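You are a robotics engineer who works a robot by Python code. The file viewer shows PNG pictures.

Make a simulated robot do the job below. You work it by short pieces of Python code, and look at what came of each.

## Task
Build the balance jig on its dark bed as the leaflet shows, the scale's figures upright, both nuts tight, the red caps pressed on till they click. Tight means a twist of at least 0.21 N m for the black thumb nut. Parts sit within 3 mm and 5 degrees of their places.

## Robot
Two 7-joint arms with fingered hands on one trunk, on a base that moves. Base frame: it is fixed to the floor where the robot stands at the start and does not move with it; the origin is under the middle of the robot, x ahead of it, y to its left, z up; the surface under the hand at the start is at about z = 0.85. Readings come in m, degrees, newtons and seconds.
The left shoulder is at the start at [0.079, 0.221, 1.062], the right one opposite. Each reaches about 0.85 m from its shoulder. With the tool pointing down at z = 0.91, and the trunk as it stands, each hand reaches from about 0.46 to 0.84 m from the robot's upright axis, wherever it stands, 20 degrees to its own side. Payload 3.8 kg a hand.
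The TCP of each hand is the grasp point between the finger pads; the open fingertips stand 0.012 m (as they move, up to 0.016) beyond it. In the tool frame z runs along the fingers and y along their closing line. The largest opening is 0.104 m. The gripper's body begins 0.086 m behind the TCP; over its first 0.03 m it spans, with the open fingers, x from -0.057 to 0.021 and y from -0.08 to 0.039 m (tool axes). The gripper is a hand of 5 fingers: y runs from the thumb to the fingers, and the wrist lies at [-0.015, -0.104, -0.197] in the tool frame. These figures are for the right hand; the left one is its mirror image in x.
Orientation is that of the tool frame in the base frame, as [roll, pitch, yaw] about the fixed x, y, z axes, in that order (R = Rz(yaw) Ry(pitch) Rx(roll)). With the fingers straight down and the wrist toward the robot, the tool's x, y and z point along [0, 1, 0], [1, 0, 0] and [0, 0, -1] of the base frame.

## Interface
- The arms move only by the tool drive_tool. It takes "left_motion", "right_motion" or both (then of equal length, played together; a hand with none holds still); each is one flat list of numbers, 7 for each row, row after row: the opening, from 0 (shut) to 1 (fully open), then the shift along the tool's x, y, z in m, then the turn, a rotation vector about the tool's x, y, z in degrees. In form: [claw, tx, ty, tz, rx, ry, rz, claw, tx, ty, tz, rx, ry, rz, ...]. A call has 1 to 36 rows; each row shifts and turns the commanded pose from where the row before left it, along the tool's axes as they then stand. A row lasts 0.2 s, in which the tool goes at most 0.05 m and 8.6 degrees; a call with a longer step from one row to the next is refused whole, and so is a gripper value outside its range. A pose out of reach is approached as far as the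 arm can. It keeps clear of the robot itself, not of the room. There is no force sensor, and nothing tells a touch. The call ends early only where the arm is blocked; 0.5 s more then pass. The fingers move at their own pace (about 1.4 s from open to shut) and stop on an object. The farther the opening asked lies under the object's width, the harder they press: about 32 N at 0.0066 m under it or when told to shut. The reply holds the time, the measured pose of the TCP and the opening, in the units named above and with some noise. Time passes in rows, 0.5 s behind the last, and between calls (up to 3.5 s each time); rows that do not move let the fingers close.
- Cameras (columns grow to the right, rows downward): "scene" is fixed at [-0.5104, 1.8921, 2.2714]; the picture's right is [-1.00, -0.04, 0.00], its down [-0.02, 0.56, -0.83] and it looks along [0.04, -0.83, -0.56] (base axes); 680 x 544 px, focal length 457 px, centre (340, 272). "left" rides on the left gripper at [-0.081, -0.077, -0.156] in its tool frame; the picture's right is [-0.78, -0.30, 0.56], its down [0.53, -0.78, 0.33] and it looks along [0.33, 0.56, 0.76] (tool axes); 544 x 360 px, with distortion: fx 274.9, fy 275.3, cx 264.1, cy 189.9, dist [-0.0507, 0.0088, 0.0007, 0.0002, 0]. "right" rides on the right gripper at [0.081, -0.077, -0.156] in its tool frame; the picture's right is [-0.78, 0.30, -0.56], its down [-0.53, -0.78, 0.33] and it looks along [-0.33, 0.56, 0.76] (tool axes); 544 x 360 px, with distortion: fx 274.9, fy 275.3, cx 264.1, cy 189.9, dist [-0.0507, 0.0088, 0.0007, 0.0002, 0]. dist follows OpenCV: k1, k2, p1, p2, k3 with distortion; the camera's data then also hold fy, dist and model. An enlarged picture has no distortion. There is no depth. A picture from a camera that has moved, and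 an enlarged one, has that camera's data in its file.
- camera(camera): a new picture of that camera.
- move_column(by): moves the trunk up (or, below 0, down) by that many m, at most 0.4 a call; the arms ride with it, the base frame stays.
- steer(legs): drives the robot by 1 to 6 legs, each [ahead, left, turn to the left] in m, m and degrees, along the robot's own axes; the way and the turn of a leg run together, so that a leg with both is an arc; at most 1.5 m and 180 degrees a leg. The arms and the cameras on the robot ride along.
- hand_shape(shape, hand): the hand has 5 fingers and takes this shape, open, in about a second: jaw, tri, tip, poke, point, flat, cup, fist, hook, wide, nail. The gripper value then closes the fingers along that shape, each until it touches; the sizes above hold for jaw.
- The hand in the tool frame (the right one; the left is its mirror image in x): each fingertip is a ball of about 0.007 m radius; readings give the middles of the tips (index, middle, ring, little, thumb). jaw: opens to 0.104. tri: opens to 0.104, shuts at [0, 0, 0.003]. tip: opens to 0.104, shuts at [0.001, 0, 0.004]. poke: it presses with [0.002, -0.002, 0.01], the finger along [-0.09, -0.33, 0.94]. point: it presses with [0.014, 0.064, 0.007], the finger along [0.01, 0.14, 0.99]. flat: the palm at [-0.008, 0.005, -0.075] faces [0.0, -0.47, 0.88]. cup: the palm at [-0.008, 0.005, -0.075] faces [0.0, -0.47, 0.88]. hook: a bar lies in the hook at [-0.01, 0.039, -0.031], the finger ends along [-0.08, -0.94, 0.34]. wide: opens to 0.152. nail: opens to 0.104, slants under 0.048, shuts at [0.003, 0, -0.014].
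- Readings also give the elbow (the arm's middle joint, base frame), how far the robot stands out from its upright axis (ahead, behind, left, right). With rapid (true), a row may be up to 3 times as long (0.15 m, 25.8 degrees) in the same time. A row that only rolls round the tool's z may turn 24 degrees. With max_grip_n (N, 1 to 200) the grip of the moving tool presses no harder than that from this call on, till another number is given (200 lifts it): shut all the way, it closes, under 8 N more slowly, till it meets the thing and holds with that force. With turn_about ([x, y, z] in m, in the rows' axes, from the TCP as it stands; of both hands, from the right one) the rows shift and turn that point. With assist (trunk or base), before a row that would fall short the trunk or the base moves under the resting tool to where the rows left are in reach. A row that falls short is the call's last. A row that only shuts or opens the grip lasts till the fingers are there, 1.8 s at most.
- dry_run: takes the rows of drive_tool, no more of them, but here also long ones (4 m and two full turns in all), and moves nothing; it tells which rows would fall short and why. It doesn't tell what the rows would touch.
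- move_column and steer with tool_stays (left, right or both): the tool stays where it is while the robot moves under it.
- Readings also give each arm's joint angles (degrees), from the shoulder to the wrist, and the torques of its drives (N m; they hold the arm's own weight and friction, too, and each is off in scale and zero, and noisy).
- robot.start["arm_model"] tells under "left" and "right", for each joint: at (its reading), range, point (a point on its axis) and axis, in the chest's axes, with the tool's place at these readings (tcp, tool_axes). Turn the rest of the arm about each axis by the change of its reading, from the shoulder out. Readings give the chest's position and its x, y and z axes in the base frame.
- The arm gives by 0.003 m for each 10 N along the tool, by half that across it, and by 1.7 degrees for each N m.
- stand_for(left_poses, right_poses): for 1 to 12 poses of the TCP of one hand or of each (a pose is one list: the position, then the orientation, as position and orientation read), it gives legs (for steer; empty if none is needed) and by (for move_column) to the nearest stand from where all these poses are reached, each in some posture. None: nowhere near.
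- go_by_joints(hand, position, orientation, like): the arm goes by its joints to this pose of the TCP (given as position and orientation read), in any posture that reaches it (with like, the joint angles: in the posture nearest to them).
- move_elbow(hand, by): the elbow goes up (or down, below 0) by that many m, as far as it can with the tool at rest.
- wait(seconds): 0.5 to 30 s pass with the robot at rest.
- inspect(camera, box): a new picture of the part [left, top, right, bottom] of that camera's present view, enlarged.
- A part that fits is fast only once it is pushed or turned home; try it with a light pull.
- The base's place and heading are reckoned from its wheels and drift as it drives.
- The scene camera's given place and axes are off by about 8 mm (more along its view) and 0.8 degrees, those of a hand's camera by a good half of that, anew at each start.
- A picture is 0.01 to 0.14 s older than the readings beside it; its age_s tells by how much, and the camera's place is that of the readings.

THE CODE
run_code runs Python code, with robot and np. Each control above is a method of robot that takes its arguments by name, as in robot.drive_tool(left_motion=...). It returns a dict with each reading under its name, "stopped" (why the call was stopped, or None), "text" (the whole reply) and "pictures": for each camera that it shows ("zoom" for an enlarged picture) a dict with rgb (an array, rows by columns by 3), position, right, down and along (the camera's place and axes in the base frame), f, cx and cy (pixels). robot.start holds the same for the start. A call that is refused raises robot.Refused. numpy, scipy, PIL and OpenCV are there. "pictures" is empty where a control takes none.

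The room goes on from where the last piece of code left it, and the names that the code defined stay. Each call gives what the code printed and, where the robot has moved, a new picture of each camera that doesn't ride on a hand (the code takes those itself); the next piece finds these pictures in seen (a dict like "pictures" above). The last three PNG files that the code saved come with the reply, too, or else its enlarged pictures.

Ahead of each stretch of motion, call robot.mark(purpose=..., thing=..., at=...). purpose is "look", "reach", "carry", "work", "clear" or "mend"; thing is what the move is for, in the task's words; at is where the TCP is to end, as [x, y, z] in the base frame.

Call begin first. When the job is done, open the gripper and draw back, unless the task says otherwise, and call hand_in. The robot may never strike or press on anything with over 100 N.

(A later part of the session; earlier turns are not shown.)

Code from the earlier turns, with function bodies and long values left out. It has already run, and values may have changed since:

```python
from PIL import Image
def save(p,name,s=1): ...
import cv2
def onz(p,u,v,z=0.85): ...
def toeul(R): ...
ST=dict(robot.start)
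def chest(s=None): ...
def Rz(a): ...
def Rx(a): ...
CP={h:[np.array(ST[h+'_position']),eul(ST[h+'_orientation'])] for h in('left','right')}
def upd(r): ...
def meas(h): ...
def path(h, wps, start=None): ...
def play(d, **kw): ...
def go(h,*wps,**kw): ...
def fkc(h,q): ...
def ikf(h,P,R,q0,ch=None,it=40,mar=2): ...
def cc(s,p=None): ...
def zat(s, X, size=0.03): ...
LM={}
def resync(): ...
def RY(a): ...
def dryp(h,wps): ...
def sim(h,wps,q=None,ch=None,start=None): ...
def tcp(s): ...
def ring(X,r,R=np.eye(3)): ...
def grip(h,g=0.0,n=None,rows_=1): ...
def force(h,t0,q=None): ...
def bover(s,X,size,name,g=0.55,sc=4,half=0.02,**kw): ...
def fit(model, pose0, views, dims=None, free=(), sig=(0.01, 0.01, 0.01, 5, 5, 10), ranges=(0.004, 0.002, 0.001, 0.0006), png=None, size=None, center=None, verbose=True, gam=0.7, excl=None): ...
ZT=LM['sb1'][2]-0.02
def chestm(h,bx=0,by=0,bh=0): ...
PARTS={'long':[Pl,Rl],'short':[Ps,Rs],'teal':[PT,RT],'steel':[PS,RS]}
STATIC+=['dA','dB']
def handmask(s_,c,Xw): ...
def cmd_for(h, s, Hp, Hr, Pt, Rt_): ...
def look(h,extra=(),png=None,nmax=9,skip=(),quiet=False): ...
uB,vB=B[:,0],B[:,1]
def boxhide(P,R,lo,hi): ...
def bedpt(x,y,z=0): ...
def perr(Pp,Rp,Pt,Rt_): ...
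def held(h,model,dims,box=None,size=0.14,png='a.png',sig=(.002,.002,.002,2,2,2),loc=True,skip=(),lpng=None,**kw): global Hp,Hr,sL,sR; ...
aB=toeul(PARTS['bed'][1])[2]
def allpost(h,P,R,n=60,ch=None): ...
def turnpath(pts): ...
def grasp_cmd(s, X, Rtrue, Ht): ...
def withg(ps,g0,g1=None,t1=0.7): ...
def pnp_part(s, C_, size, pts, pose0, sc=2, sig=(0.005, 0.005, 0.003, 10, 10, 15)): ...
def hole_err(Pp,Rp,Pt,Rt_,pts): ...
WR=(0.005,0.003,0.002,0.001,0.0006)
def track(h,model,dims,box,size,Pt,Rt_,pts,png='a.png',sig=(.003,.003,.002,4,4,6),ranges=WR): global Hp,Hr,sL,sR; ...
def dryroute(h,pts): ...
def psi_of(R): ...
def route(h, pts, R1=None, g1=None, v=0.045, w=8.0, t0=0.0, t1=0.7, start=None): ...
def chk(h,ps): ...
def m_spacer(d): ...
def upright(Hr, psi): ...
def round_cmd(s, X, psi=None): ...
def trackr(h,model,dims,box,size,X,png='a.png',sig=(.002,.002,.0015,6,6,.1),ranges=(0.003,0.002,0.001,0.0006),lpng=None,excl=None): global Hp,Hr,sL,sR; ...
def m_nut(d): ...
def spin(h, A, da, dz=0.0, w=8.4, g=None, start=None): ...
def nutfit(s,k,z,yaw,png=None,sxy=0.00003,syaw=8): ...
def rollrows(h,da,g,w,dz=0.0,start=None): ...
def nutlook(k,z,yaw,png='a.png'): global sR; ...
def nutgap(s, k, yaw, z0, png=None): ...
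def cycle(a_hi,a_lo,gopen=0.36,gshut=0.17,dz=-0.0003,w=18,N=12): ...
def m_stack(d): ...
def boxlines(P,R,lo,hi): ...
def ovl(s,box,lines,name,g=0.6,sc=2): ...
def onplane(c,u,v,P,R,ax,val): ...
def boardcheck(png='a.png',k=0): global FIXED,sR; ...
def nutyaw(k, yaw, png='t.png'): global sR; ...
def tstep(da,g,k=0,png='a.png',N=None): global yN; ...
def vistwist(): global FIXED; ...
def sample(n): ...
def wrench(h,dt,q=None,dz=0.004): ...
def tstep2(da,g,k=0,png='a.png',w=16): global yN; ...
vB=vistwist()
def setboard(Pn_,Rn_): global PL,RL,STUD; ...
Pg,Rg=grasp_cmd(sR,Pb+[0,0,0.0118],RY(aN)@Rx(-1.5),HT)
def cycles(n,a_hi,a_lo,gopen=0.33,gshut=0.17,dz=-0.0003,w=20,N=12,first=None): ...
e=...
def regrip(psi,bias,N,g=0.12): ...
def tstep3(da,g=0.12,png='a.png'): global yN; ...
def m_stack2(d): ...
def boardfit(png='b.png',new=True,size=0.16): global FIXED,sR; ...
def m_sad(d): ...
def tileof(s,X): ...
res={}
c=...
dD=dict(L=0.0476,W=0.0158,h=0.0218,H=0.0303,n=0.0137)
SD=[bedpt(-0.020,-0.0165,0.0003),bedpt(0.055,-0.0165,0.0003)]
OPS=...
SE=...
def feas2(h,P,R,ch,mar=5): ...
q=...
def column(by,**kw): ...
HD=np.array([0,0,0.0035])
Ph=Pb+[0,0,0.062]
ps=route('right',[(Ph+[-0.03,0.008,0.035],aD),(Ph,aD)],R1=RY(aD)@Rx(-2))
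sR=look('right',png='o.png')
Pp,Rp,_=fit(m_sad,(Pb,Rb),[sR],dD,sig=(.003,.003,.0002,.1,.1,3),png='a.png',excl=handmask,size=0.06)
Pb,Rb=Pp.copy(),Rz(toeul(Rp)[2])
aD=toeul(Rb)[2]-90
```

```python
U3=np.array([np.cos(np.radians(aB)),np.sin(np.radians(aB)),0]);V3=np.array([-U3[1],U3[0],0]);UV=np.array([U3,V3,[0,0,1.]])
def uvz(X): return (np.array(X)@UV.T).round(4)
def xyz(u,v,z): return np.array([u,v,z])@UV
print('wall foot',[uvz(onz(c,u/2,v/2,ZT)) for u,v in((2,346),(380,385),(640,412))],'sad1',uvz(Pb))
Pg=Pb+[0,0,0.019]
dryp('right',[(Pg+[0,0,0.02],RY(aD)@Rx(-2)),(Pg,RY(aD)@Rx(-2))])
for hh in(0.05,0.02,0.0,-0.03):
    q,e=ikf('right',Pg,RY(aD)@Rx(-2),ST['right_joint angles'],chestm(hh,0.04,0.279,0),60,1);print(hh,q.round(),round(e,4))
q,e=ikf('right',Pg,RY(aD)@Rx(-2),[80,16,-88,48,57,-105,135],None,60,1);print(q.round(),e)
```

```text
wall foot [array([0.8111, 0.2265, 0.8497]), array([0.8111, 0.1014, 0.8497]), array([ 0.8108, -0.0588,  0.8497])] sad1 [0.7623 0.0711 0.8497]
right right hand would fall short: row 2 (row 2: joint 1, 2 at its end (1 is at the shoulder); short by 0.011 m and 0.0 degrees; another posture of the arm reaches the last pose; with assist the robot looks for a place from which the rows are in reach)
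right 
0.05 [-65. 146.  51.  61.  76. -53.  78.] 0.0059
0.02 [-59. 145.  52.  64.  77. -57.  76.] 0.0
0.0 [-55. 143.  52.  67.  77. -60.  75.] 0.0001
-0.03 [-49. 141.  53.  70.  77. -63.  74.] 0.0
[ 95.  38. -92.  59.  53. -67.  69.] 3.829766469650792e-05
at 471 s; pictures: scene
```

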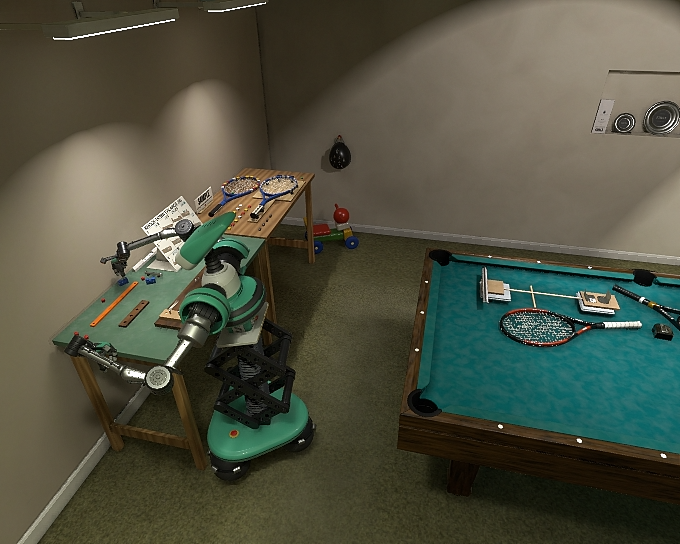

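```python
column(-0.05,tool_stays='both')
sR=look('right')
Pg,Rg=grasp_cmd(sR,Pb+[0,0,0.015],RY(aD)@Rx(-2),HD);print(Pg)
dryp('right',[(Pg+[0,0,0.02],Rg),(Pg,Rg)])
go('right',dict(P=Pg+[0,0,0.022],R=Rg,g=0.25,n=2),dict(P=Pg,n=2))
sR=look('right');P,R=tcp(sR);Pp,Rp,_=fit(m_sad,(Pb,Rb),[sR],dD,sig=(.002,.002,.0002,.1,.1,2),png='a.png',excl=handmask,size=0.06)
e=R.T@(Pp+[0,0,0.015]-P)-HD;print('saddle off the grip centre',(e*1000).round(1),toeul(R.T@Rp))
```

```text
left moved [-2.1 -0.4  0.7] now [0.4984 0.6    0.9303] q [52.0, 64.0, -13.0, 100.0, 108.0, -104.0, -60.0]
right moved [-1.2  1.   2.8] now [ 0.7608 -0.0723  0.9094] q [-52.0, 142.0, 55.0, 66.0, 79.0, -64.0, 71.0]
472.2 [-0.15, 0.306] [0.0823, 0.2784, 1.0723]
snap 252 right used {'sc2': 0.07, 'c3': 0.04} not [] 
   tcp [ 0.7618 -0.0719  0.9088] -cmd mm [ 1.   0.4 -0.6] deg [-0.03  0.    0.02] -rd [ 1.   0.4 -0.6]
[ 0.7614 -0.0701  0.8688]
right every row is in reach
right 
right t 473.3 P [ 0.7628 -0.0715  0.8665] o [177.7, 0.2, 50.8] err mm [ 1.4 -1.4 -2.3] deg [-0.4 -0.1 -0.1] w 0.0269 q [-55.0, 143.0, 53.0, 67.0, 76.0, -60.0, 76.0]
snap 253 right used {'sc2': 0.05, 'c3': 0.03} not [] 
   tcp [ 0.763 -0.07   0.866] -cmd mm [ 1.6  0.1 -2.8] deg [-0.41 -0.09 -0.15] -rd [ 0.2  1.5 -0.5]
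fit P [ 0.7623 -0.0698  0.8497] rpy [ 0.   -0.01 50.31] moved mm [-0.1 -0.   0. ] deg [ 0.  -0.  -0.7] sd [0.05 0.1  0.11] [0.06 0.06 0.19] {}
saddle off the grip centre [-0.2 -0.7 -2.3] [-177.686     0.2285    0.4924]
at 473 s; pictures: scene, a.png
```

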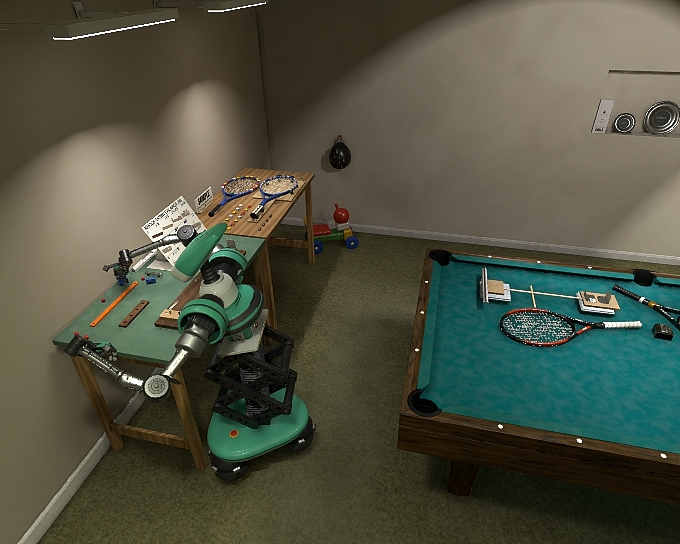

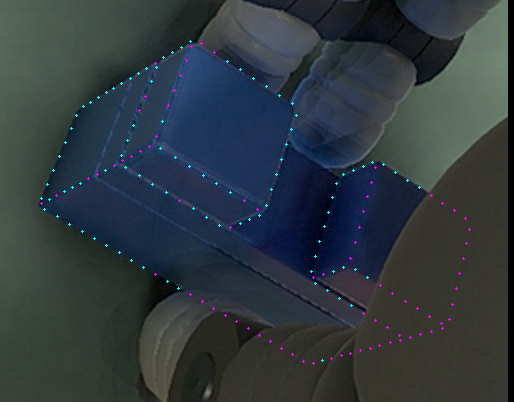

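```python
import inspect as _i
print(dD, SD, PARTS.keys(), STATIC, Pb, toeul(Rb))
```

```text
(model, pose0, views, dims=None, free=(), sig=(0.01, 0.01, 0.01, 5, 5, 10), ranges=(0.004, 0.002, 0.001, 0.0006), png=None, size=None, center=None, verbose=True, gam=0.7, excl=None)
{'L': 0.0476, 'W': 0.0158, 'h': 0.0218, 'H': 0.0303, 'n': 0.0137} [array([ 0.2875, -0.0778,  0.8716]), array([ 0.3613, -0.0916,  0.8716])] dict_keys(['long', 'short', 'teal', 'steel', 'bed', 'sp0', 'sp1', 'nut0', 'sad1', 'sad2']) ['c1', 'c2', 'c3', 'c4', 'sc1', 'sc2', 'pS2', 'pa', 'pS1'] [ 0.7625 -0.0698  0.8497] [ 0.      0.     50.9651]
at 473 s; pictures: none, as the robot has not moved
```

```python
ps=robot.camera(camera='scene')['pictures']['scene']
pr=robot.camera(camera='right')['pictures']['right']
Image.fromarray(cv2.resize(pr['rgb'],None,fx=2,fy=2,interpolation=cv2.INTER_CUBIC)).save('a.png')
z=robot.inspect(camera='scene',box=[130,130,400,346])['pictures']['zoom']
Image.fromarray(z['rgb']).save('b.png')
Image.fromarray(ps['rgb']).save('c.png')
print(ST['time'])
```

```text
473.3
at 473 s; pictures: a.png, b.png, c.png
```

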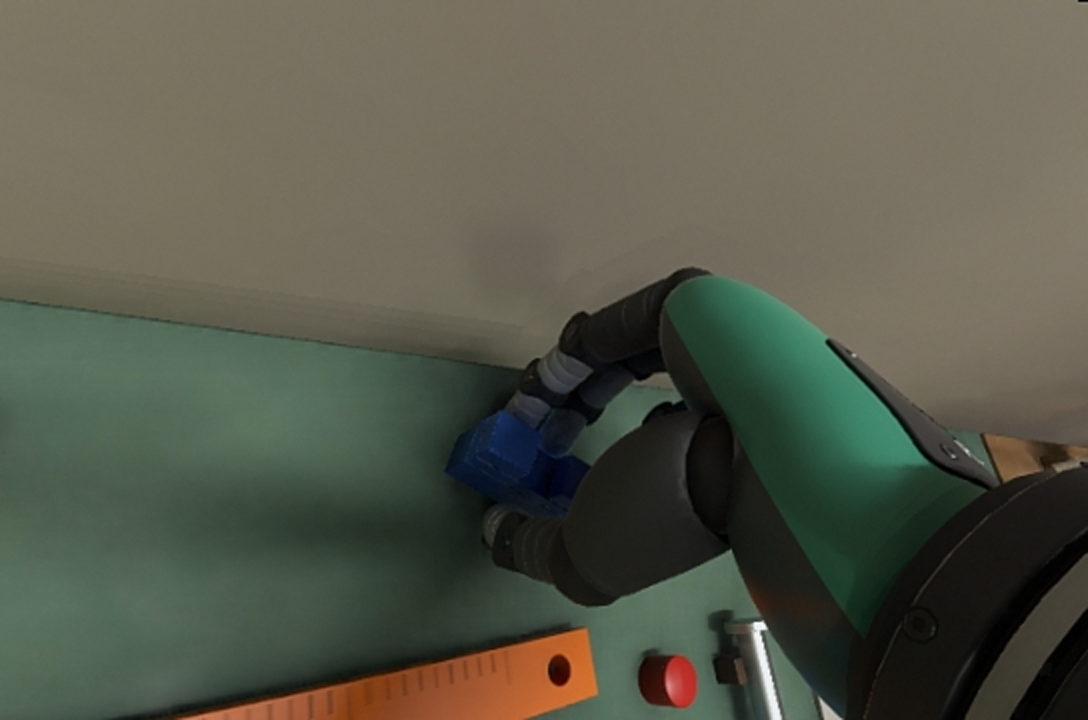

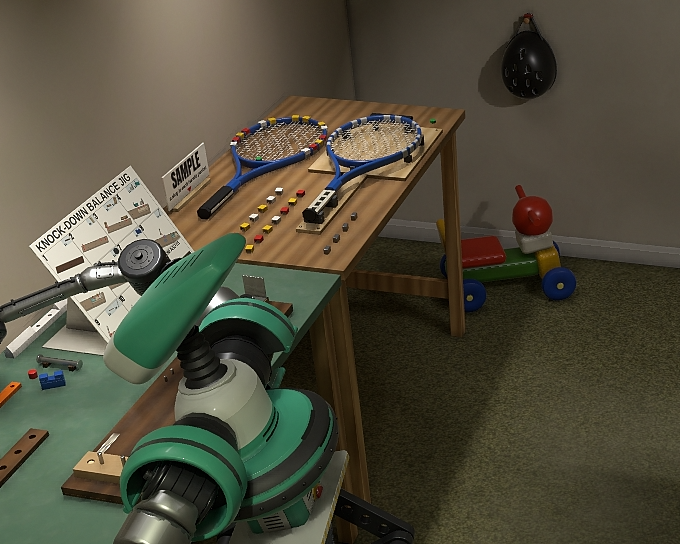

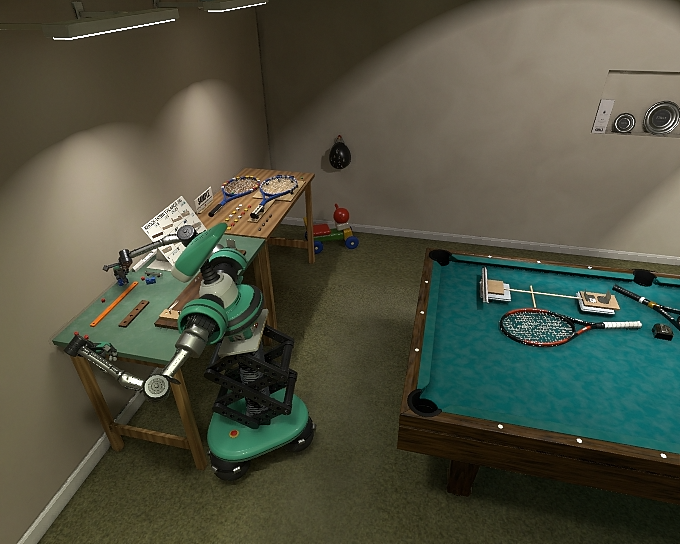

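```python
print(m_sad(dD)[:3], WR)
```

```text
[('l', array([-0.0238, -0.0079,  0.    ]), array([ 0.0238, -0.0079,  0.    ]), [array([-0., -1., -0.]), array([-0., -0., -1.])]), ('l', array([-0.0238,  0.0079,  0.    ]), array([0.0238, 0.0079, 0.    ]), [array([0., 1., 0.]), array([-0., -0., -1.])]), ('l', array([-0.0238, -0.0079,  0.    ]), array([-0.0238,  0.0079,  0.    ]), [array([-1., -0., -0.]), array([-0., -0., -1.])])] (0.005, 0.003, 0.002, 0.001, 0.0006)
at 473 s; pictures: none, as the robot has not moved
```

```python
P,R=tcp(sR);Hp,Hr=R.T@(Pb-P),R.T@Rb;print(Hp*1000,toeul(Hr))
grip('right',0.09,10,rows_=2)
print(ST['right_fingertips'])
BOXD=([-0.025,-0.009,0],[0.025,0.009,0.031])
sR=look('right');P,R=tcp(sR)
Pp,Rp,_=fit(m_sad,(Pb,Rb),[sR],dD,sig=(.002,.002,.001,3,3,4),ranges=WR,png='a.png',excl=handmask,size=0.07)
Hp,Hr=R.T@(Pp-P),R.T@Rp;print(Hp*1000,toeul(Hr));perr(Pp,Rp,Pb,Rb)
```

```text
[-0.0652 -1.1828 16.2314] [-177.6904    0.2462   -0.1621]
right t 475.0 P [ 0.7628 -0.0712  0.8665] o [177.8, 0.2, 50.8] err mm [ 1.4 -1.1 -2.3] deg [-0.3 -0.  -0.1] w 0.0131 q [-55.0, 143.0, 53.0, 67.0, 76.0, -60.0, 76.0]
[[0.0093, 0.0114, 0.0036], [-0.0085, 0.0127, 0.0027], [-0.0248, -0.0073, -0.0619], [-0.036, -0.0074, -0.0672], [0.0003, -0.0147, 0.003]]
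snap 254 right used {'sc2': 0.04, 'c3': 0.02} not [] 
   tcp [ 0.7632 -0.0698  0.8658] -cmd mm [ 1.8  0.2 -2.9] deg [-0.36 -0.06 -0.13] -rd [ 0.4  1.4 -0.7]
fit P [ 0.7625 -0.07    0.8502] rpy [-0.79  0.32 51.02] moved mm [-0.  -0.2  0.5] deg [-0.7 -0.4  0.1] sd [0.12 0.23 0.37] [0.26 0.2  0.27] {}
[-0.5081 -1.084  15.6041] [-178.539    -0.0874   -0.2078]
ERR mm [-0.  -0.2  0.5] deg [-0.74 -0.42  0.06]
at 475 s; pictures: scene, a.png
```

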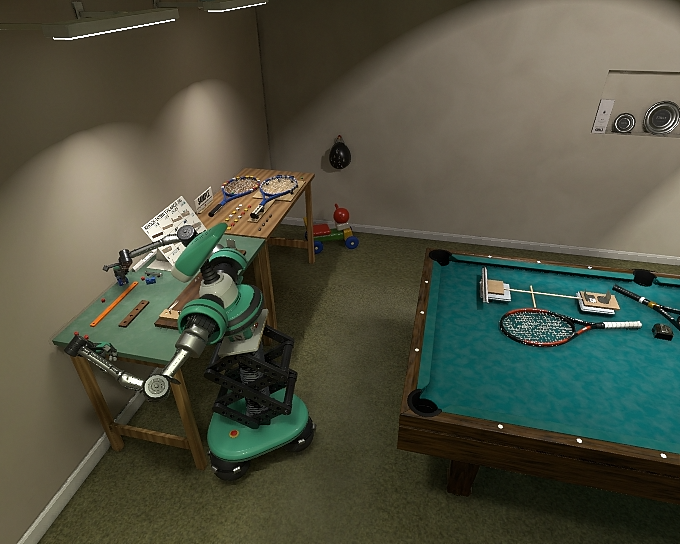

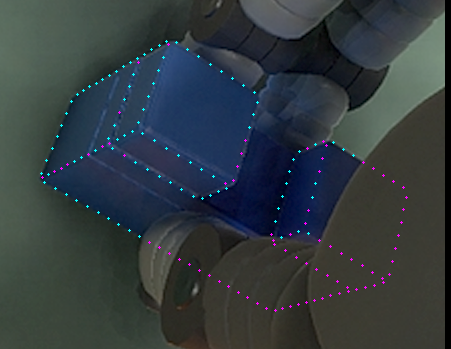

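```python
P0=CP['right'][0]
ps=path('right',[dict(d=[-0.002,0.0,0.016],n=2,ease=False)])
ps+=route('right',[(P0+[-0.03,0.005,0.055],-37),(np.array([0.56,-0.06,0.95]),-24)],start=ps[-1])
chk('right',ps)
print(chest())
for hh in (0.2,0.24,0.26,0.28,0.3):
    ch=chestm(hh) if False else None
```

```text
8 rows: every row is in reach
right 
(array([0.0831, 0.2787, 1.0726]), array([[ 0.9701, -0.0002,  0.2428],
       [ 0.0002,  1.    ,  0.0001],
       [-0.2428,  0.    ,  0.9701]]))
at 475 s; pictures: scene
```

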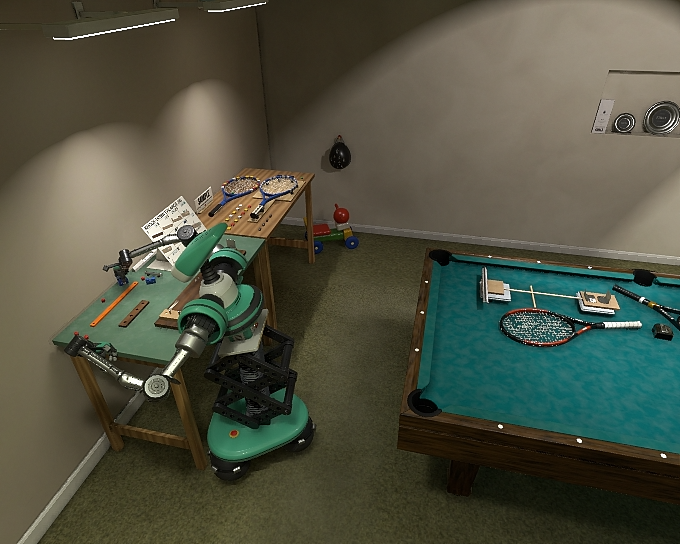

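```python
print(ST['right_elbow'])
q=sim('right',[(p,r) for p,r,g in ps[1::2]])
Pm,Rm_=ps[-1][:2]
for hh in (0.05,0.1,0.15,0.2,0.24,0.28):
    ch=chestm(hh,0.040,0.279,-0.2);q,e=ikf('right',Pm,Rm_,q,ch);pts=fkc('right',np.radians(q))[2]@ch[1].T+ch[0];print(hh,q.round(),round(e,4),pts[3].round(2),pts[5].round(2))
q2=sim('right',[(np.array([0.45,-0.08,0.94]),RY(-16)),(SD[1]+[0,0,0.04],RY(-10.6)),(SD[1]+[0,0,0.016],RY(-10.6))],q=q,ch=ch,start=(Pm,Rm_))
allpost('right',SD[1]+[0,0,0.016],RY(-10.6),ch=ch)
allpost('right',SD[0]+[0,0,0.016],RY(-10.6),ch=ch)
allpost('right',np.array([0.6152,-0.0818,0.866]),RY(-67.6),ch=ch)
```

```text
[0.3605, -0.099, 1.1324]
[ 0.7594 -0.0701  0.8848] q [-53.0, 142.0, 53.0, 68.0, 77.0, -61.0, 75.0] err 0.0000 worst 0.0000 elbow [ 0.35 -0.1   1.14]
[ 0.7092 -0.0636  0.9318] q [-43.0, 132.0, 53.0, 85.0, 76.0, -67.0, 74.0] err 0.0000 worst 0.0000 elbow [ 0.31 -0.14  1.17]
[ 0.6326 -0.0607  0.9466] q [-33.0, 118.0, 51.0, 105.0, 73.0, -72.0, 72.0] err 0.0000 worst 0.0000 elbow [ 0.25 -0.19  1.16]
[ 0.56 -0.06  0.95] q [-25.0, 103.0, 50.0, 121.0, 70.0, -78.0, 67.0] err 0.0000 worst 0.0000 elbow [ 0.19 -0.22  1.12]
0.05 [-33. 107.  44. 119.  65. -69.  72.] 0.0 [ 0.19 -0.22  1.18] [ 0.46 -0.03  1.15]
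0.1 [-43. 112.  40. 115.  60. -61.  78.] 0.0 [ 0.19 -0.21  1.24] [ 0.46 -0.03  1.15]
0.15 [-54. 118.  37. 109.  55. -53.  85.] 0.0 [ 0.21 -0.19  1.29] [ 0.46 -0.03  1.15]
0.2 [-64. 127.  33. 101.  52. -44.  94.] 0.0 [ 0.23 -0.17  1.34] [ 0.46 -0.03  1.15]
0.24 [-64. 139.  21.  98.  48. -35. 110.] 0.0001 [ 0.26 -0.13  1.39] [ 0.46 -0.03  1.15]
0.28 [-64. 145.  12.  98.  39. -28. 126.] 0.0214 [ 0.28 -0.11  1.44] [ 0.45 -0.04  1.16]
[ 0.45 -0.08  0.94] q [-60.0, 132.0, 4.0, 113.0, 11.0, -35.0, 136.0] err 0.0000 worst 0.0050 elbow [ 0.24 -0.16  1.43]
[ 0.3613 -0.0916  0.9116] q [-58.0, 118.0, -6.0, 121.0, -10.0, -39.0, 135.0] err 0.0001 worst 0.0001 elbow [ 0.18 -0.2   1.41]
[ 0.3613 -0.0916  0.8876] q [-64.0, 114.0, -0.0, 118.0, -11.0, -38.0, 133.0] err 0.0067 worst 0.0067 elbow [ 0.17 -0.21  1.39]
    m27 [28, 86, -80, 117, 1, -38, 97] elbow [ 0.08 -0.23  1.32]
    m26 [-18, 83, -32, 118, 4, -38, 89] elbow [ 0.06 -0.23  1.3 ]
    m26 [-32, 21, 16, 118, 21, -52, 9] elbow [-0.07 -0.06  1.12]
    m4 [-35, 33, 11, 117, -160, 48, -157] elbow [-0.07 -0.11  1.15]
    m4 [-12, -19, 39, 118, 14, -65, -37] elbow [0.01 0.14 1.08]
    m17 [63, 92, -126, 127, -15, -42, 110] elbow [ 0.05 -0.24  1.34]
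    m17 [-29, 93, -36, 127, -17, -43, 115] elbow [ 0.07 -0.23  1.35]
    m17 [-39, -5, 27, 127, 24, -54, -18] elbow [-0.11  0.07  1.12]
    m13 [-53, 32, 15, 127, 15, -42, 28] elbow [-0.13 -0.1   1.19]
    m5 [-61, 107, -10, 127, 159, 47, -47] elbow [ 0.13 -0.22  1.37]
    m44 [48, 26, -61, 46, 19, -70, 97] elbow [ 0.26 -0.05  1.19]
    m35 [69, 27, -112, 46, -125, 61, -69] elbow [ 0.3  -0.05  1.25]
    m27 [35, 4, 1, 46, -33, -67, 73] elbow [0.24 0.03 1.14]
    m23 [36, 1, 8, 46, 141, 66, -109] elbow [0.24 0.05 1.14]
    m10 [78, 22, -137, 46, 74, -53, 116] elbow [ 0.32 -0.03  1.28]
at 475 s; pictures: none, as the robot has not moved
```

```python
ps=path('right',[dict(d=[-0.002,0.0,0.016],n=2,ease=False)])
ps+=route('right',[(P0+[-0.03,0.005,0.055],-37),(np.array([0.535,-0.068,0.95]),-22)],start=ps[-1])
robot.mark(purpose='carry',thing='blue saddle',at=list(SD[1]+[0,0,0.016]))
if chk('right',ps):
    play({'right':ps})
    print(ST['right_fingertips'],ST['right_elbow'])
    column(0.27,tool_stays='right')
    print(ST['right_fingertips'],ST['right_elbow'],ST['right_width'])
    sR=look('right');save(sR['p'],'a.png',2)
```

```text
8 rows: every row is in reach
right 
right t 477.1 P [ 0.5365 -0.0643  0.949 ] o [179.7, 0.4, 68.0] err mm [ 1.5  3.7 -1. ] deg [-0.5 -0.1  0. ] w 0.0131 q [-21.0, 97.0, 49.0, 126.0, 69.0, -81.0, 64.0]
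[[0.0093, 0.0114, 0.0036], [-0.0085, 0.0127, 0.0027], [-0.0249, -0.0051, -0.065], [-0.0375, -0.0053, -0.0701], [0.0003, -0.0147, 0.003]] [0.17, -0.2311, 1.0965]
left moved [  0.4  -1.8 269.6] now [0.4988 0.5986 1.1989] q [49.0, 48.0, -17.0, 83.0, 94.0, -111.0, -65.0]
right moved [-0.9 -1.2 -1.4] now [ 0.5356 -0.0655  0.9476] q [-66.0, 136.0, 19.0, 101.0, 37.0, -36.0, 117.0]
481.8 [-0.42, 0.036] [0.015, 0.2778, 1.3483]
[[0.0093, 0.0114, 0.0036], [-0.0085, 0.0127, 0.0027], [-0.025, -0.0056, -0.0658], [-0.0375, -0.0053, -0.0701], [0.0003, -0.0147, 0.003]] [0.263, -0.1419, 1.4089] 0.0131
snap 255 right used {'sc2': 0.01, 'c3': 0.01} not [] 
   tcp [ 0.5352 -0.0642  0.9478] -cmd mm [-0.4  1.3  0.2] deg [ 0.03 -0.04  0.03] -rd [-0.4  1.3  0.2]
at 482 s; pictures: scene, a.png
```

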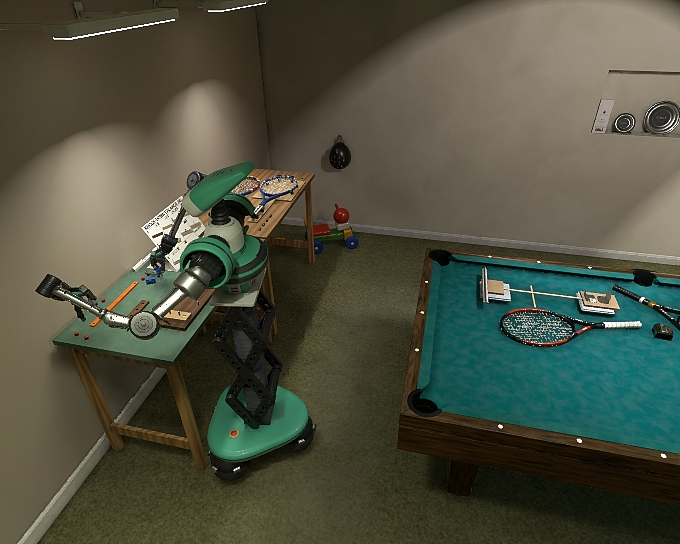

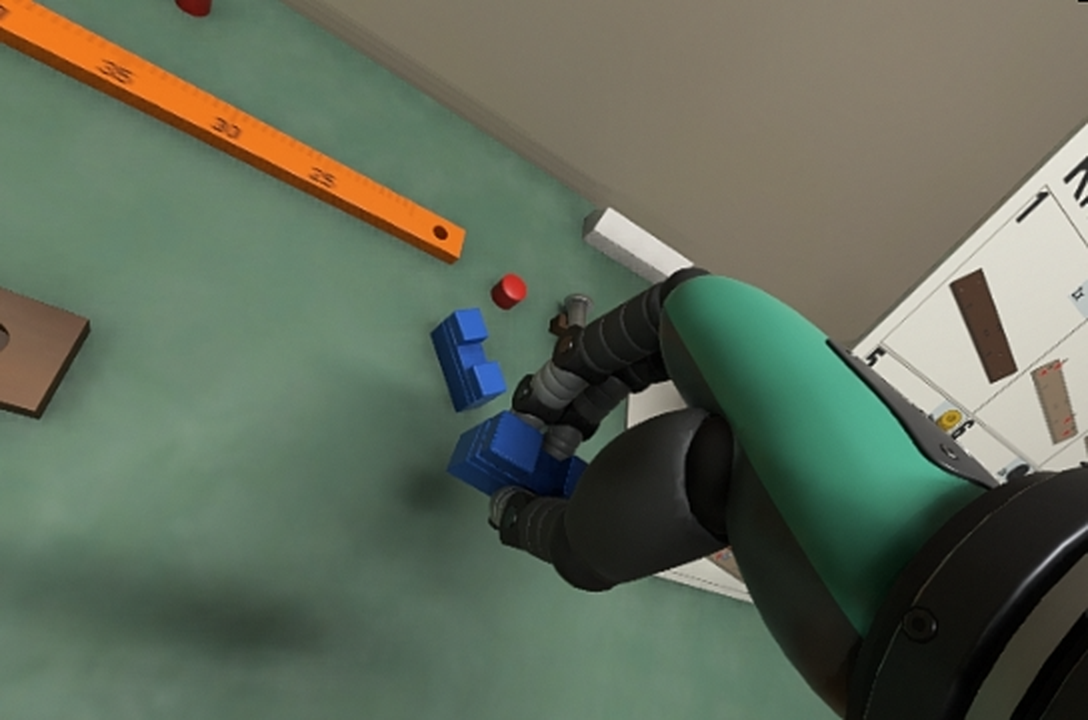

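```python
Rsd=Rz(79.44)
Pp,Rp=track('right',m_sad,dD,BOXD,0.07,SD[1],Rsd,{'a':[0.014,0,0],'b':[-0.014,0,0]})
Pc,Rc=cmd_for('right',sR,Hp,Hr,SD[1]+[0,0,0.024],Rsd);print(Pc,toeul(Rc),psi_of(Rc))
ps=route('right',[(np.array([0.43,-0.082,0.945]),-14),(Pc,psi_of(Rc))],R1=Rc)
chk('right',ps+path('right',[dict(d=[0,0,-0.024],n=2)],start=ps[-1]))
for k in ('long','teal','steel','short'): print(k,PARTS[k][0],PARTS['bed'][1].T@(PARTS[k][0]-PARTS['bed'][0]))
```

```text
Traceback (most recent call last):
  File "code200", line 2, in <module>
    Pp,Rp=track('right',m_sad,dD,BOXD,0.07,SD[1],Rsd,{'a':[0.014,0,0],'b':[-0.014,0,0]})
          ~~~~~^^^^^^^^^^^^^^^^^^^^^^^^^^^^^^^^^^^^^^^^^^^^^^^^^^^^^^^^^^^^^^^^^^^^^^^^^
  File "code105", line 3, in track
    s=look(h,quiet=True);P,R=tcp(s);locate(s,hide=boxhide(P+R@Hp,R@Hr,*box),quiet=True);P,R=tcp(s)
                                    ~~~~~~^^^^^^^^^^^^^^^^^^^^^^^^^^^^^^^^^^^^^^^^^^^^^
  File "code82", line 24, in locate
    P,R,_=fit(lambda d:E,(C,np.eye(3)),[(s,t) for t in ts],sig=(st,st,st,sr,sr,sr),ranges=(0.003,0.0015,0.0007),excl=ex,verbose=False)
          ~~~^^^^^^^^^^^^^^^^^^^^^^^^^^^^^^^^^^^^^^^^^^^^^^^^^^^^^^^^^^^^^^^^^^^^^^^^^^^^^^^^^^^^^^^^^^^^^^^^^^^^^^^^^^^^^^^^^^^^^^^^^
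ValueError: need at least one array to concatenate
at 482 s; pictures: 2199_zoom.png, 2200_zoom.png
```

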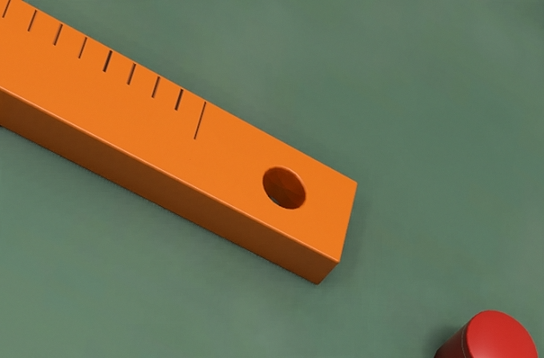

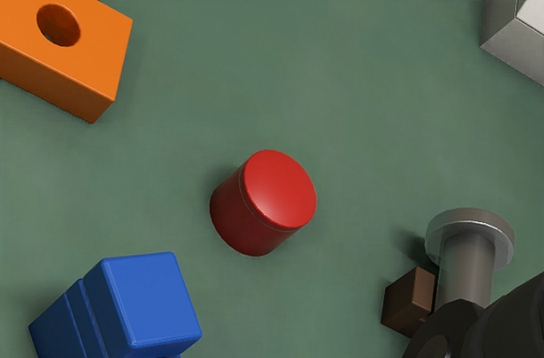

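```python
Pp,Rp=held('right',m_sad,dD,size=0.07,loc=False,ranges=WR);print(Hp*1000,toeul(Hr))
Pc,Rc=cmd_for('right',sR,Hp,Hr,SD[1]+[0,0,0.024],Rsd);print(Pc,toeul(Rc),psi_of(Rc))
ps=route('right',[(np.array([0.43,-0.082,0.945]),-14),(Pc,psi_of(Rc))],R1=Rc)
chk('right',ps+path('right',[dict(d=[0,0,-0.024],n=2)],start=ps[-1]))
for k in ('long','teal','steel','short'): print(k,PARTS[k][0],PARTS['bed'][1].T@(PARTS[k][0]-PARTS['bed'][0]))
# keep views of the parts still on the bench
S_m1=sR
for X in [PARTS['sad2'][0]+[0,0,.015],LM['sc2'],np.array([0.745,-0.19,0.86]),np.array([0.72,0.07,0.86])]: zat(sR,X,0.07)
```

```text
snap 257 right used {'sc2': 0.01, 'c3': 0.01} not [] 
   tcp [ 0.5352 -0.0642  0.9478] -cmd mm [-0.4  1.3  0.2] deg [ 0.03 -0.04  0.03] -rd [-0.4  1.3  0.2]
fit P [ 0.534  -0.0642  0.9327] rpy [ 1.13 -0.11 67.95] moved mm [0.  0.2 0.5] deg [ 0.5 -0.5 -0.2] sd [0.15 0.21 0.42] [0.32 0.19 0.25] {}
[-0.3283 -1.1297 15.1106] [-178.8449    0.5673   -0.0166]
[ 0.3626 -0.0925  0.9106] [178.8694   0.6078  79.3828] -10.605227627347233
7 rows: every row is in reach
right 
long [ 0.2643 -0.3107  0.8717] [-0.0002 -0.2497  0.0004]
teal [ 0.2781 -0.2374  0.8917] [-0.0001 -0.1751  0.0204]
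steel [ 0.2502 -0.3833  0.8915] [-0.0008 -0.3236  0.0202]
short [0.3644 0.2293 0.8717] [-0.0007  0.2995  0.0004]
at 482 s; pictures: scene, a.png
```

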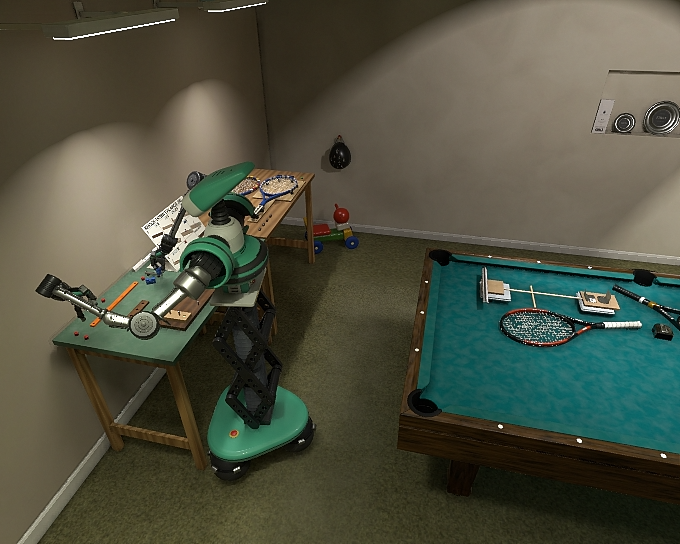

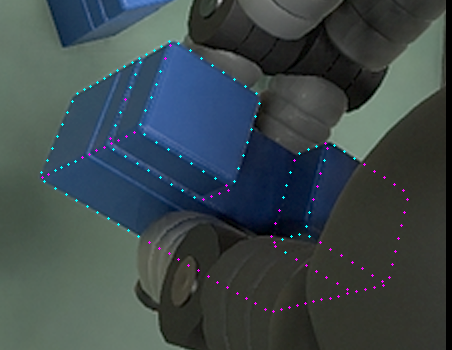

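```python
Pc,Rc=cmd_for('right',sR,Hp,Hr,SD[1]+[0,0,0.021],Rsd)
ps=route('right',[(np.array([0.43,-0.082,0.945]),-14),(Pc,psi_of(Rc))],R1=Rc)
play({'right':ps})
HD={'a':[0.014,0,0],'b':[-0.014,0,0]}
Pp,Rp=track('right',m_sad,dD,BOXD,0.07,SD[1],Rsd,HD)
save(sR['p'],'b.png',2)
pins=[SD[k]+Rsd@[sg*0.014,0,0] for k in (0,1) for sg in (1,-1)]
bover(sR,SD[1]+[0,0,0.012],0.08,'c.png',sc=3,half=0.05,lines=[ring(p,0.003) for p in pins]+[ring(p+[0,0,0.0135],0.002) for p in pins])
```

```text
right t 483.3 P [ 0.3614 -0.0924  0.9066] o [178.7, 0.5, 79.6] err mm [-1.2  0.1 -1. ] deg [ 0.1 -0.2  0.2] w 0.013 q [-50.0, 102.0, -6.0, 123.0, -5.0, -40.0, 114.0]
t 483.3 in hand [-0.5 -1.5 14.4] [-178.8    0.1    0.4] tips [[9.3, 11.4, 3.6], [-8.5, 12.7, 2.7], [0.3, -14.7, 3.0]] w 0.013
ERR mm [-0.5  0.2 20.3] deg [-0.37 -0.12 -0.05]
   a err mm [-0.5  0.2 20.2]
   b err mm [-0.5  0.2 20.4]
at 483 s; pictures: scene, a.png, b.png, c.png
```

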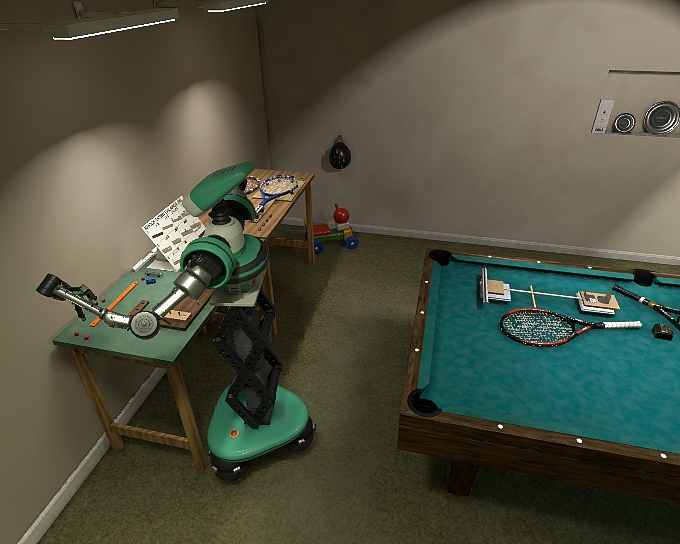

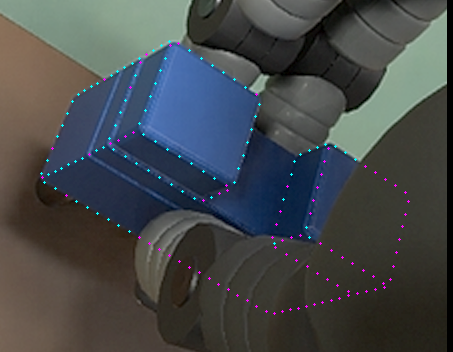

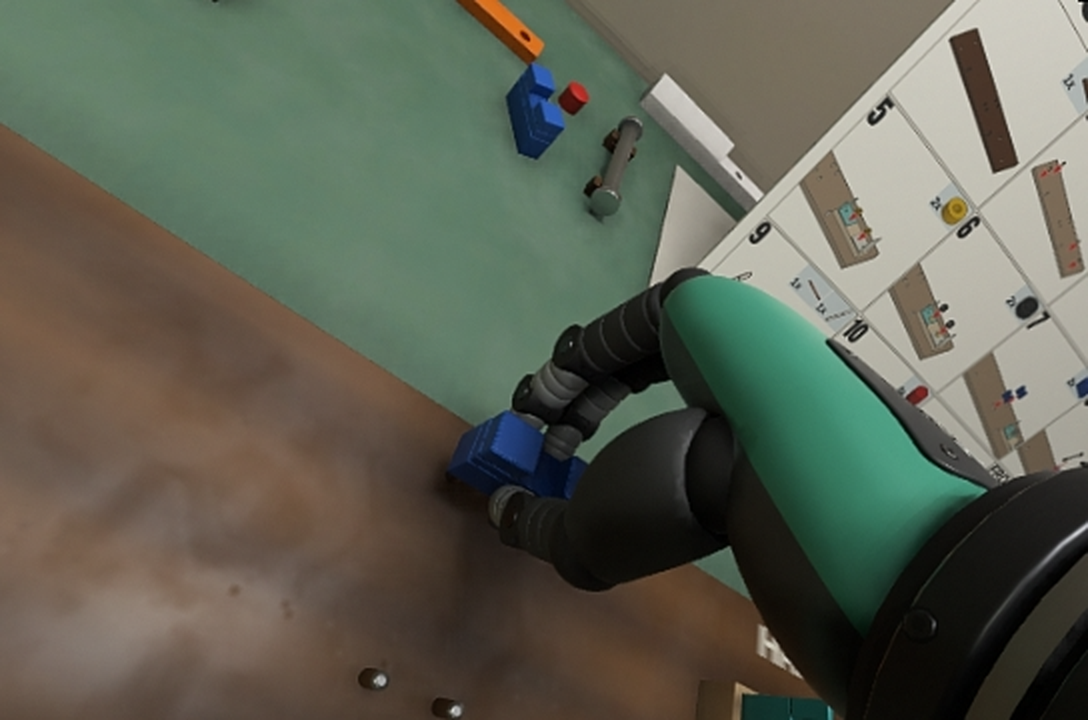

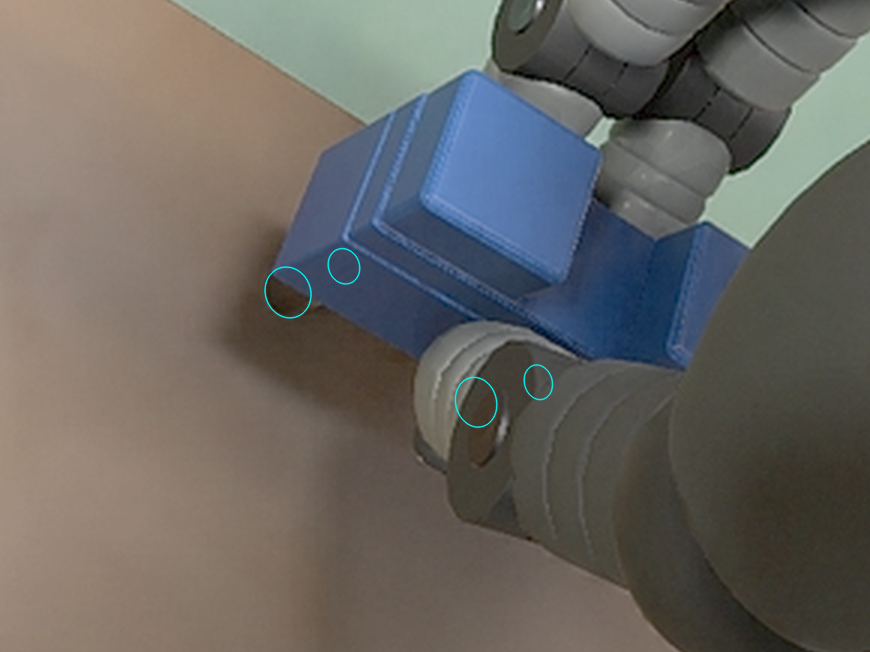

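```python
S_m2=sR
bover(sR,SD[0]+[0,0,0.006],0.05,'a.png',sc=3,half=0.035,lines=[ring(p,0.003) for p in pins]+[ring(p+[0,0,0.0135],0.002) for p in pins])
bover(sR,np.array([0.62,-0.16,0.865]),0.1,'b.png',sc=2,half=0.1)
bover(sR,np.array([0.735,-0.26,0.865]),0.12,'c.png',sc=2,half=0.14)
zat(sR,PARTS['sad2'][0]+[0,0,.015],0.07);
```

```text
at 483 s; pictures: a.png, b.png, c.png
```

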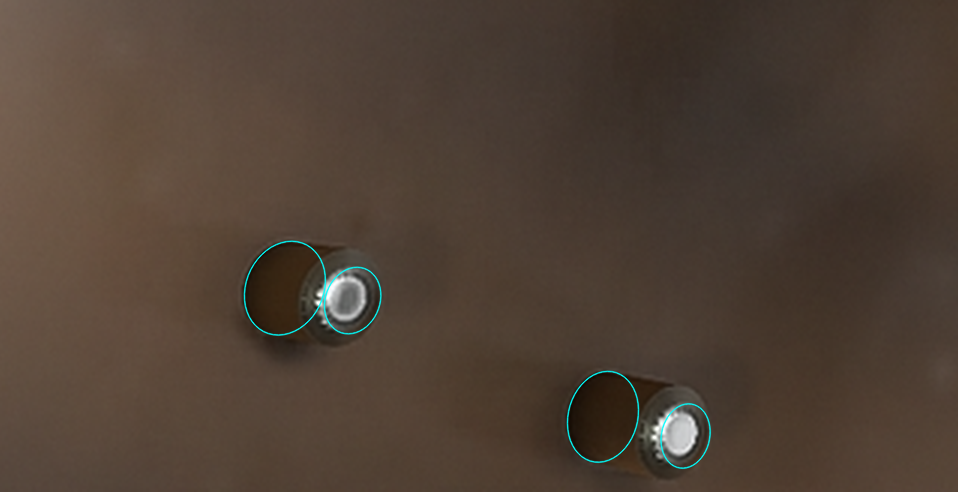

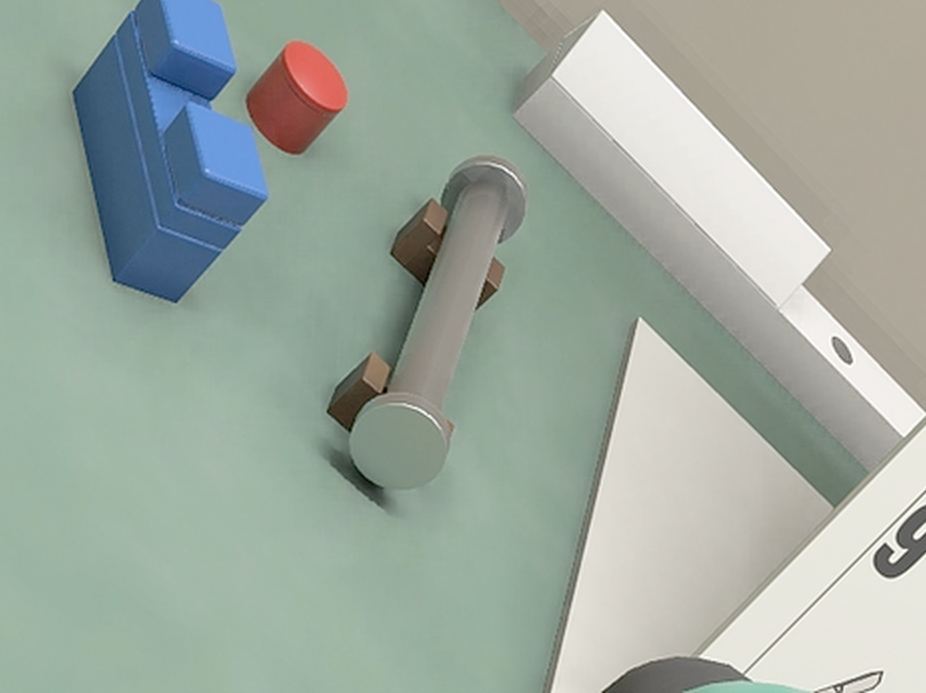

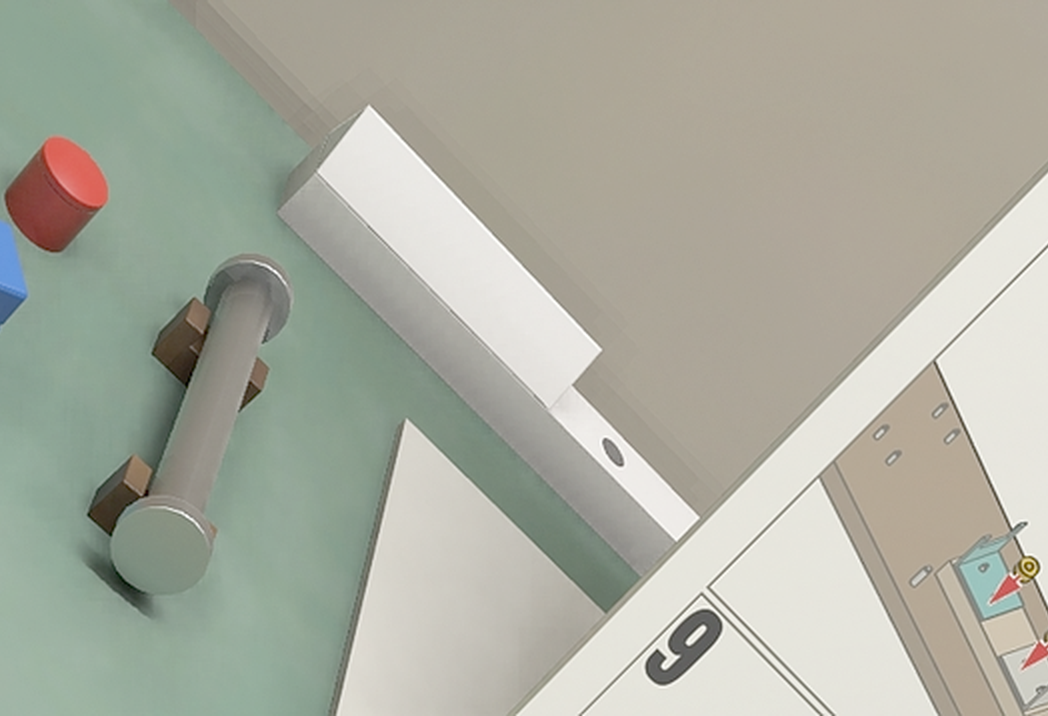

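```python
t0=np.array(ST['right_joint torques'])
go('right',dict(d=[0.0004,-0.0002,-0.007],n=1),dict(d=[0,0,-0.0085],n=2,ease=False))
print(force('right',t0))
Pp,Rp=track('right',m_sad,dD,BOXD,0.07,SD[1],Rsd,HD)
```

```text
right t 484.2 P [ 0.3632 -0.0925  0.8924] o [178.9, 0.6, 79.6] err mm [0.2 0.2 0.3] deg [0.  0.  0.2] w 0.013 q [-63.0, 102.0, 5.0, 120.0, -7.0, -40.0, 115.0]
[-2.5185 -1.0475  3.0436]
t 484.2 in hand [-0.2 -1.2 15. ] [-178.7    1.7    0.1] tips [[9.3, 11.4, 3.6], [-8.6, 12.0, 2.4], [1.5, -13.4, 2.5]] w 0.013
ERR mm [0.  0.  5.2] deg [ 1.13 -0.16  0.15]
   a err mm [-0.   0.   5.5]
   b err mm [0.1 0.  4.9]
at 484 s; pictures: scene, a.png
```

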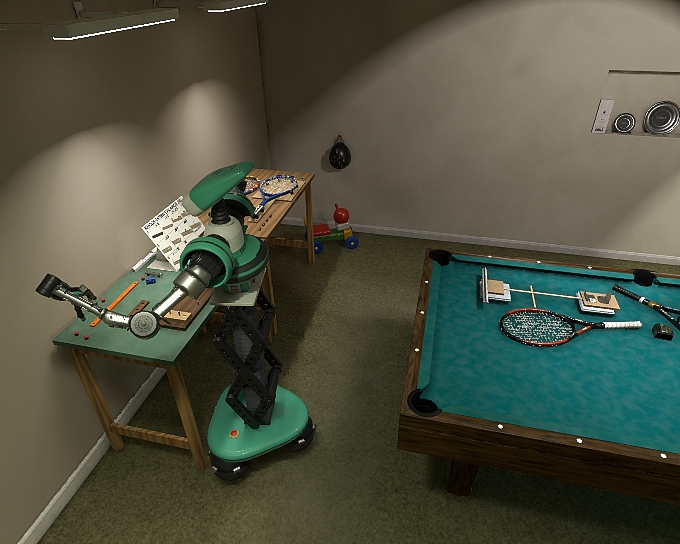

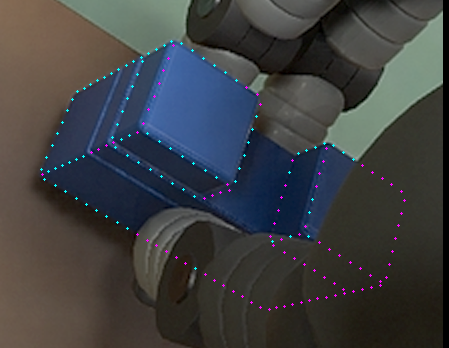

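```python
go('right',dict(d=[0,0,-0.007],n=2,ease=False))
print(force('right',t0))
Hp0=Hp.copy()
Pp,Rp=track('right',m_sad,dD,BOXD,0.07,SD[1],Rsd,HD)
```

```text
right t 485.0 P [ 0.3627 -0.0918  0.8879] o [178.6, 0.6, 79.5] err mm [-0.3  0.9  2.8] deg [-0.  -0.3  0.1] w 0.0131 q [-67.0, 103.0, 8.0, 119.0, -8.0, -40.0, 117.0]
[-3.4301 -1.0928  1.0385]
t 485.0 in hand [-0.6 -1.5 14.2] [-179.2    0.5    0.5] tips [[9.3, 11.4, 3.6], [-8.6, 12.0, 2.4], [1.5, -13.4, 2.5]] w 0.0131
ERR mm [ 0.2 -0.2  0.8] deg [-0.19 -0.56 -0.32]
   a err mm [ 0.3 -0.2  0.8]
   b err mm [ 0.1 -0.2  0.9]
at 485 s; pictures: scene, a.png
```

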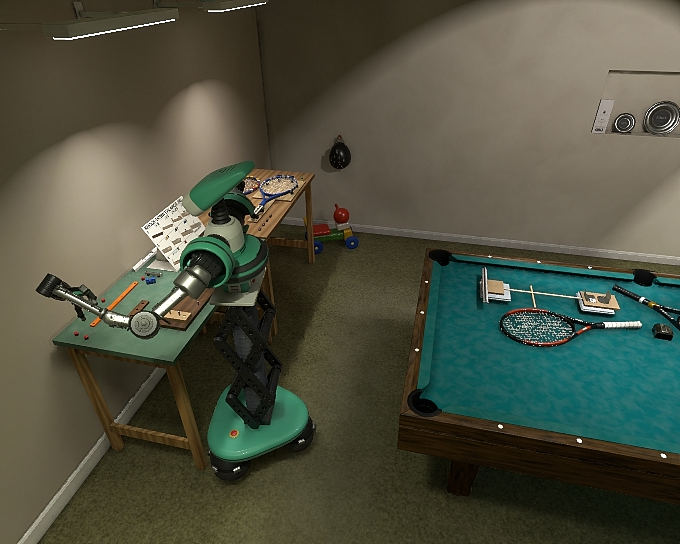

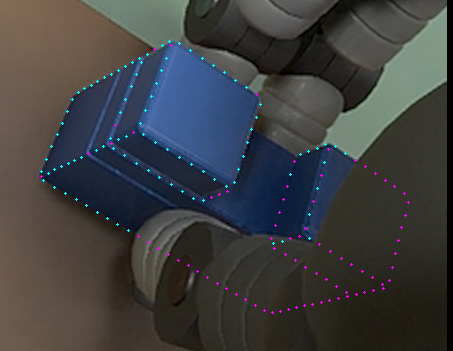

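```python
PARTS['sad1']=(SD[1].copy(),Rsd.copy())
print(PARTS['sad2'][0],toeul(PARTS['sad2'][1]))
Pb,Rb,_=fit(m_sad,PARTS['sad2'],[tileof(S_m1,PARTS['sad2'][0]+[0,0,.015]),tileof(S_m2,PARTS['sad2'][0]+[0,0,.015])],dD,sig=(.003,.003,.0003,.2,.2,5),ranges=WR,png='a.png',excl=handmask,size=0.07)
psi2=toeul(Rb)[2]-90;Rg=RY(psi2)@Rx(-1)
HT=np.array([0,-0.0012,0.0150])
Pg=Pb-Rg@HT;print(Pg,psi2)
P0=CP['right'][0]
ps=path('right',[dict(g=0.27,jump=True,n=1),dict(d=[0,0,0.028],n=2,ease=False)])
ps+=route('right',[(P0+[0.03,0,0.06],-14),(np.array([0.53,-0.075,0.95]),-48),(Pg+[0,0,0.04],psi2)],R1=Rg,start=ps[-1])
chk('right',ps+path('right',[dict(d=[0,0,-0.04],n=2)],start=ps[-1]))
```

```text
[ 0.6152 -0.0818  0.8497] [ 0.   0.  22.4]
fit P [ 0.6151 -0.0817  0.8497] rpy [-0.01  0.09 22.82] moved mm [-0.1  0.1  0. ] deg [-0.   0.1  0.4] sd [0.06 0.05 0.05] [0.09 0.08 0.1 ] {}
[ 0.6155 -0.0826  0.8647] -67.17512378477188
14 rows: right hand would fall short: row 10, 11, 12, 13, 14 (row 10: joint 1, 2 at its end (1 is at the shoulder); short by 0.027 m and 6.0 degrees; another posture of the arm reaches the last pose; with assist the robot looks for a place from which the rows are in reach)
right
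at 485 s; pictures: scene, a.png
```

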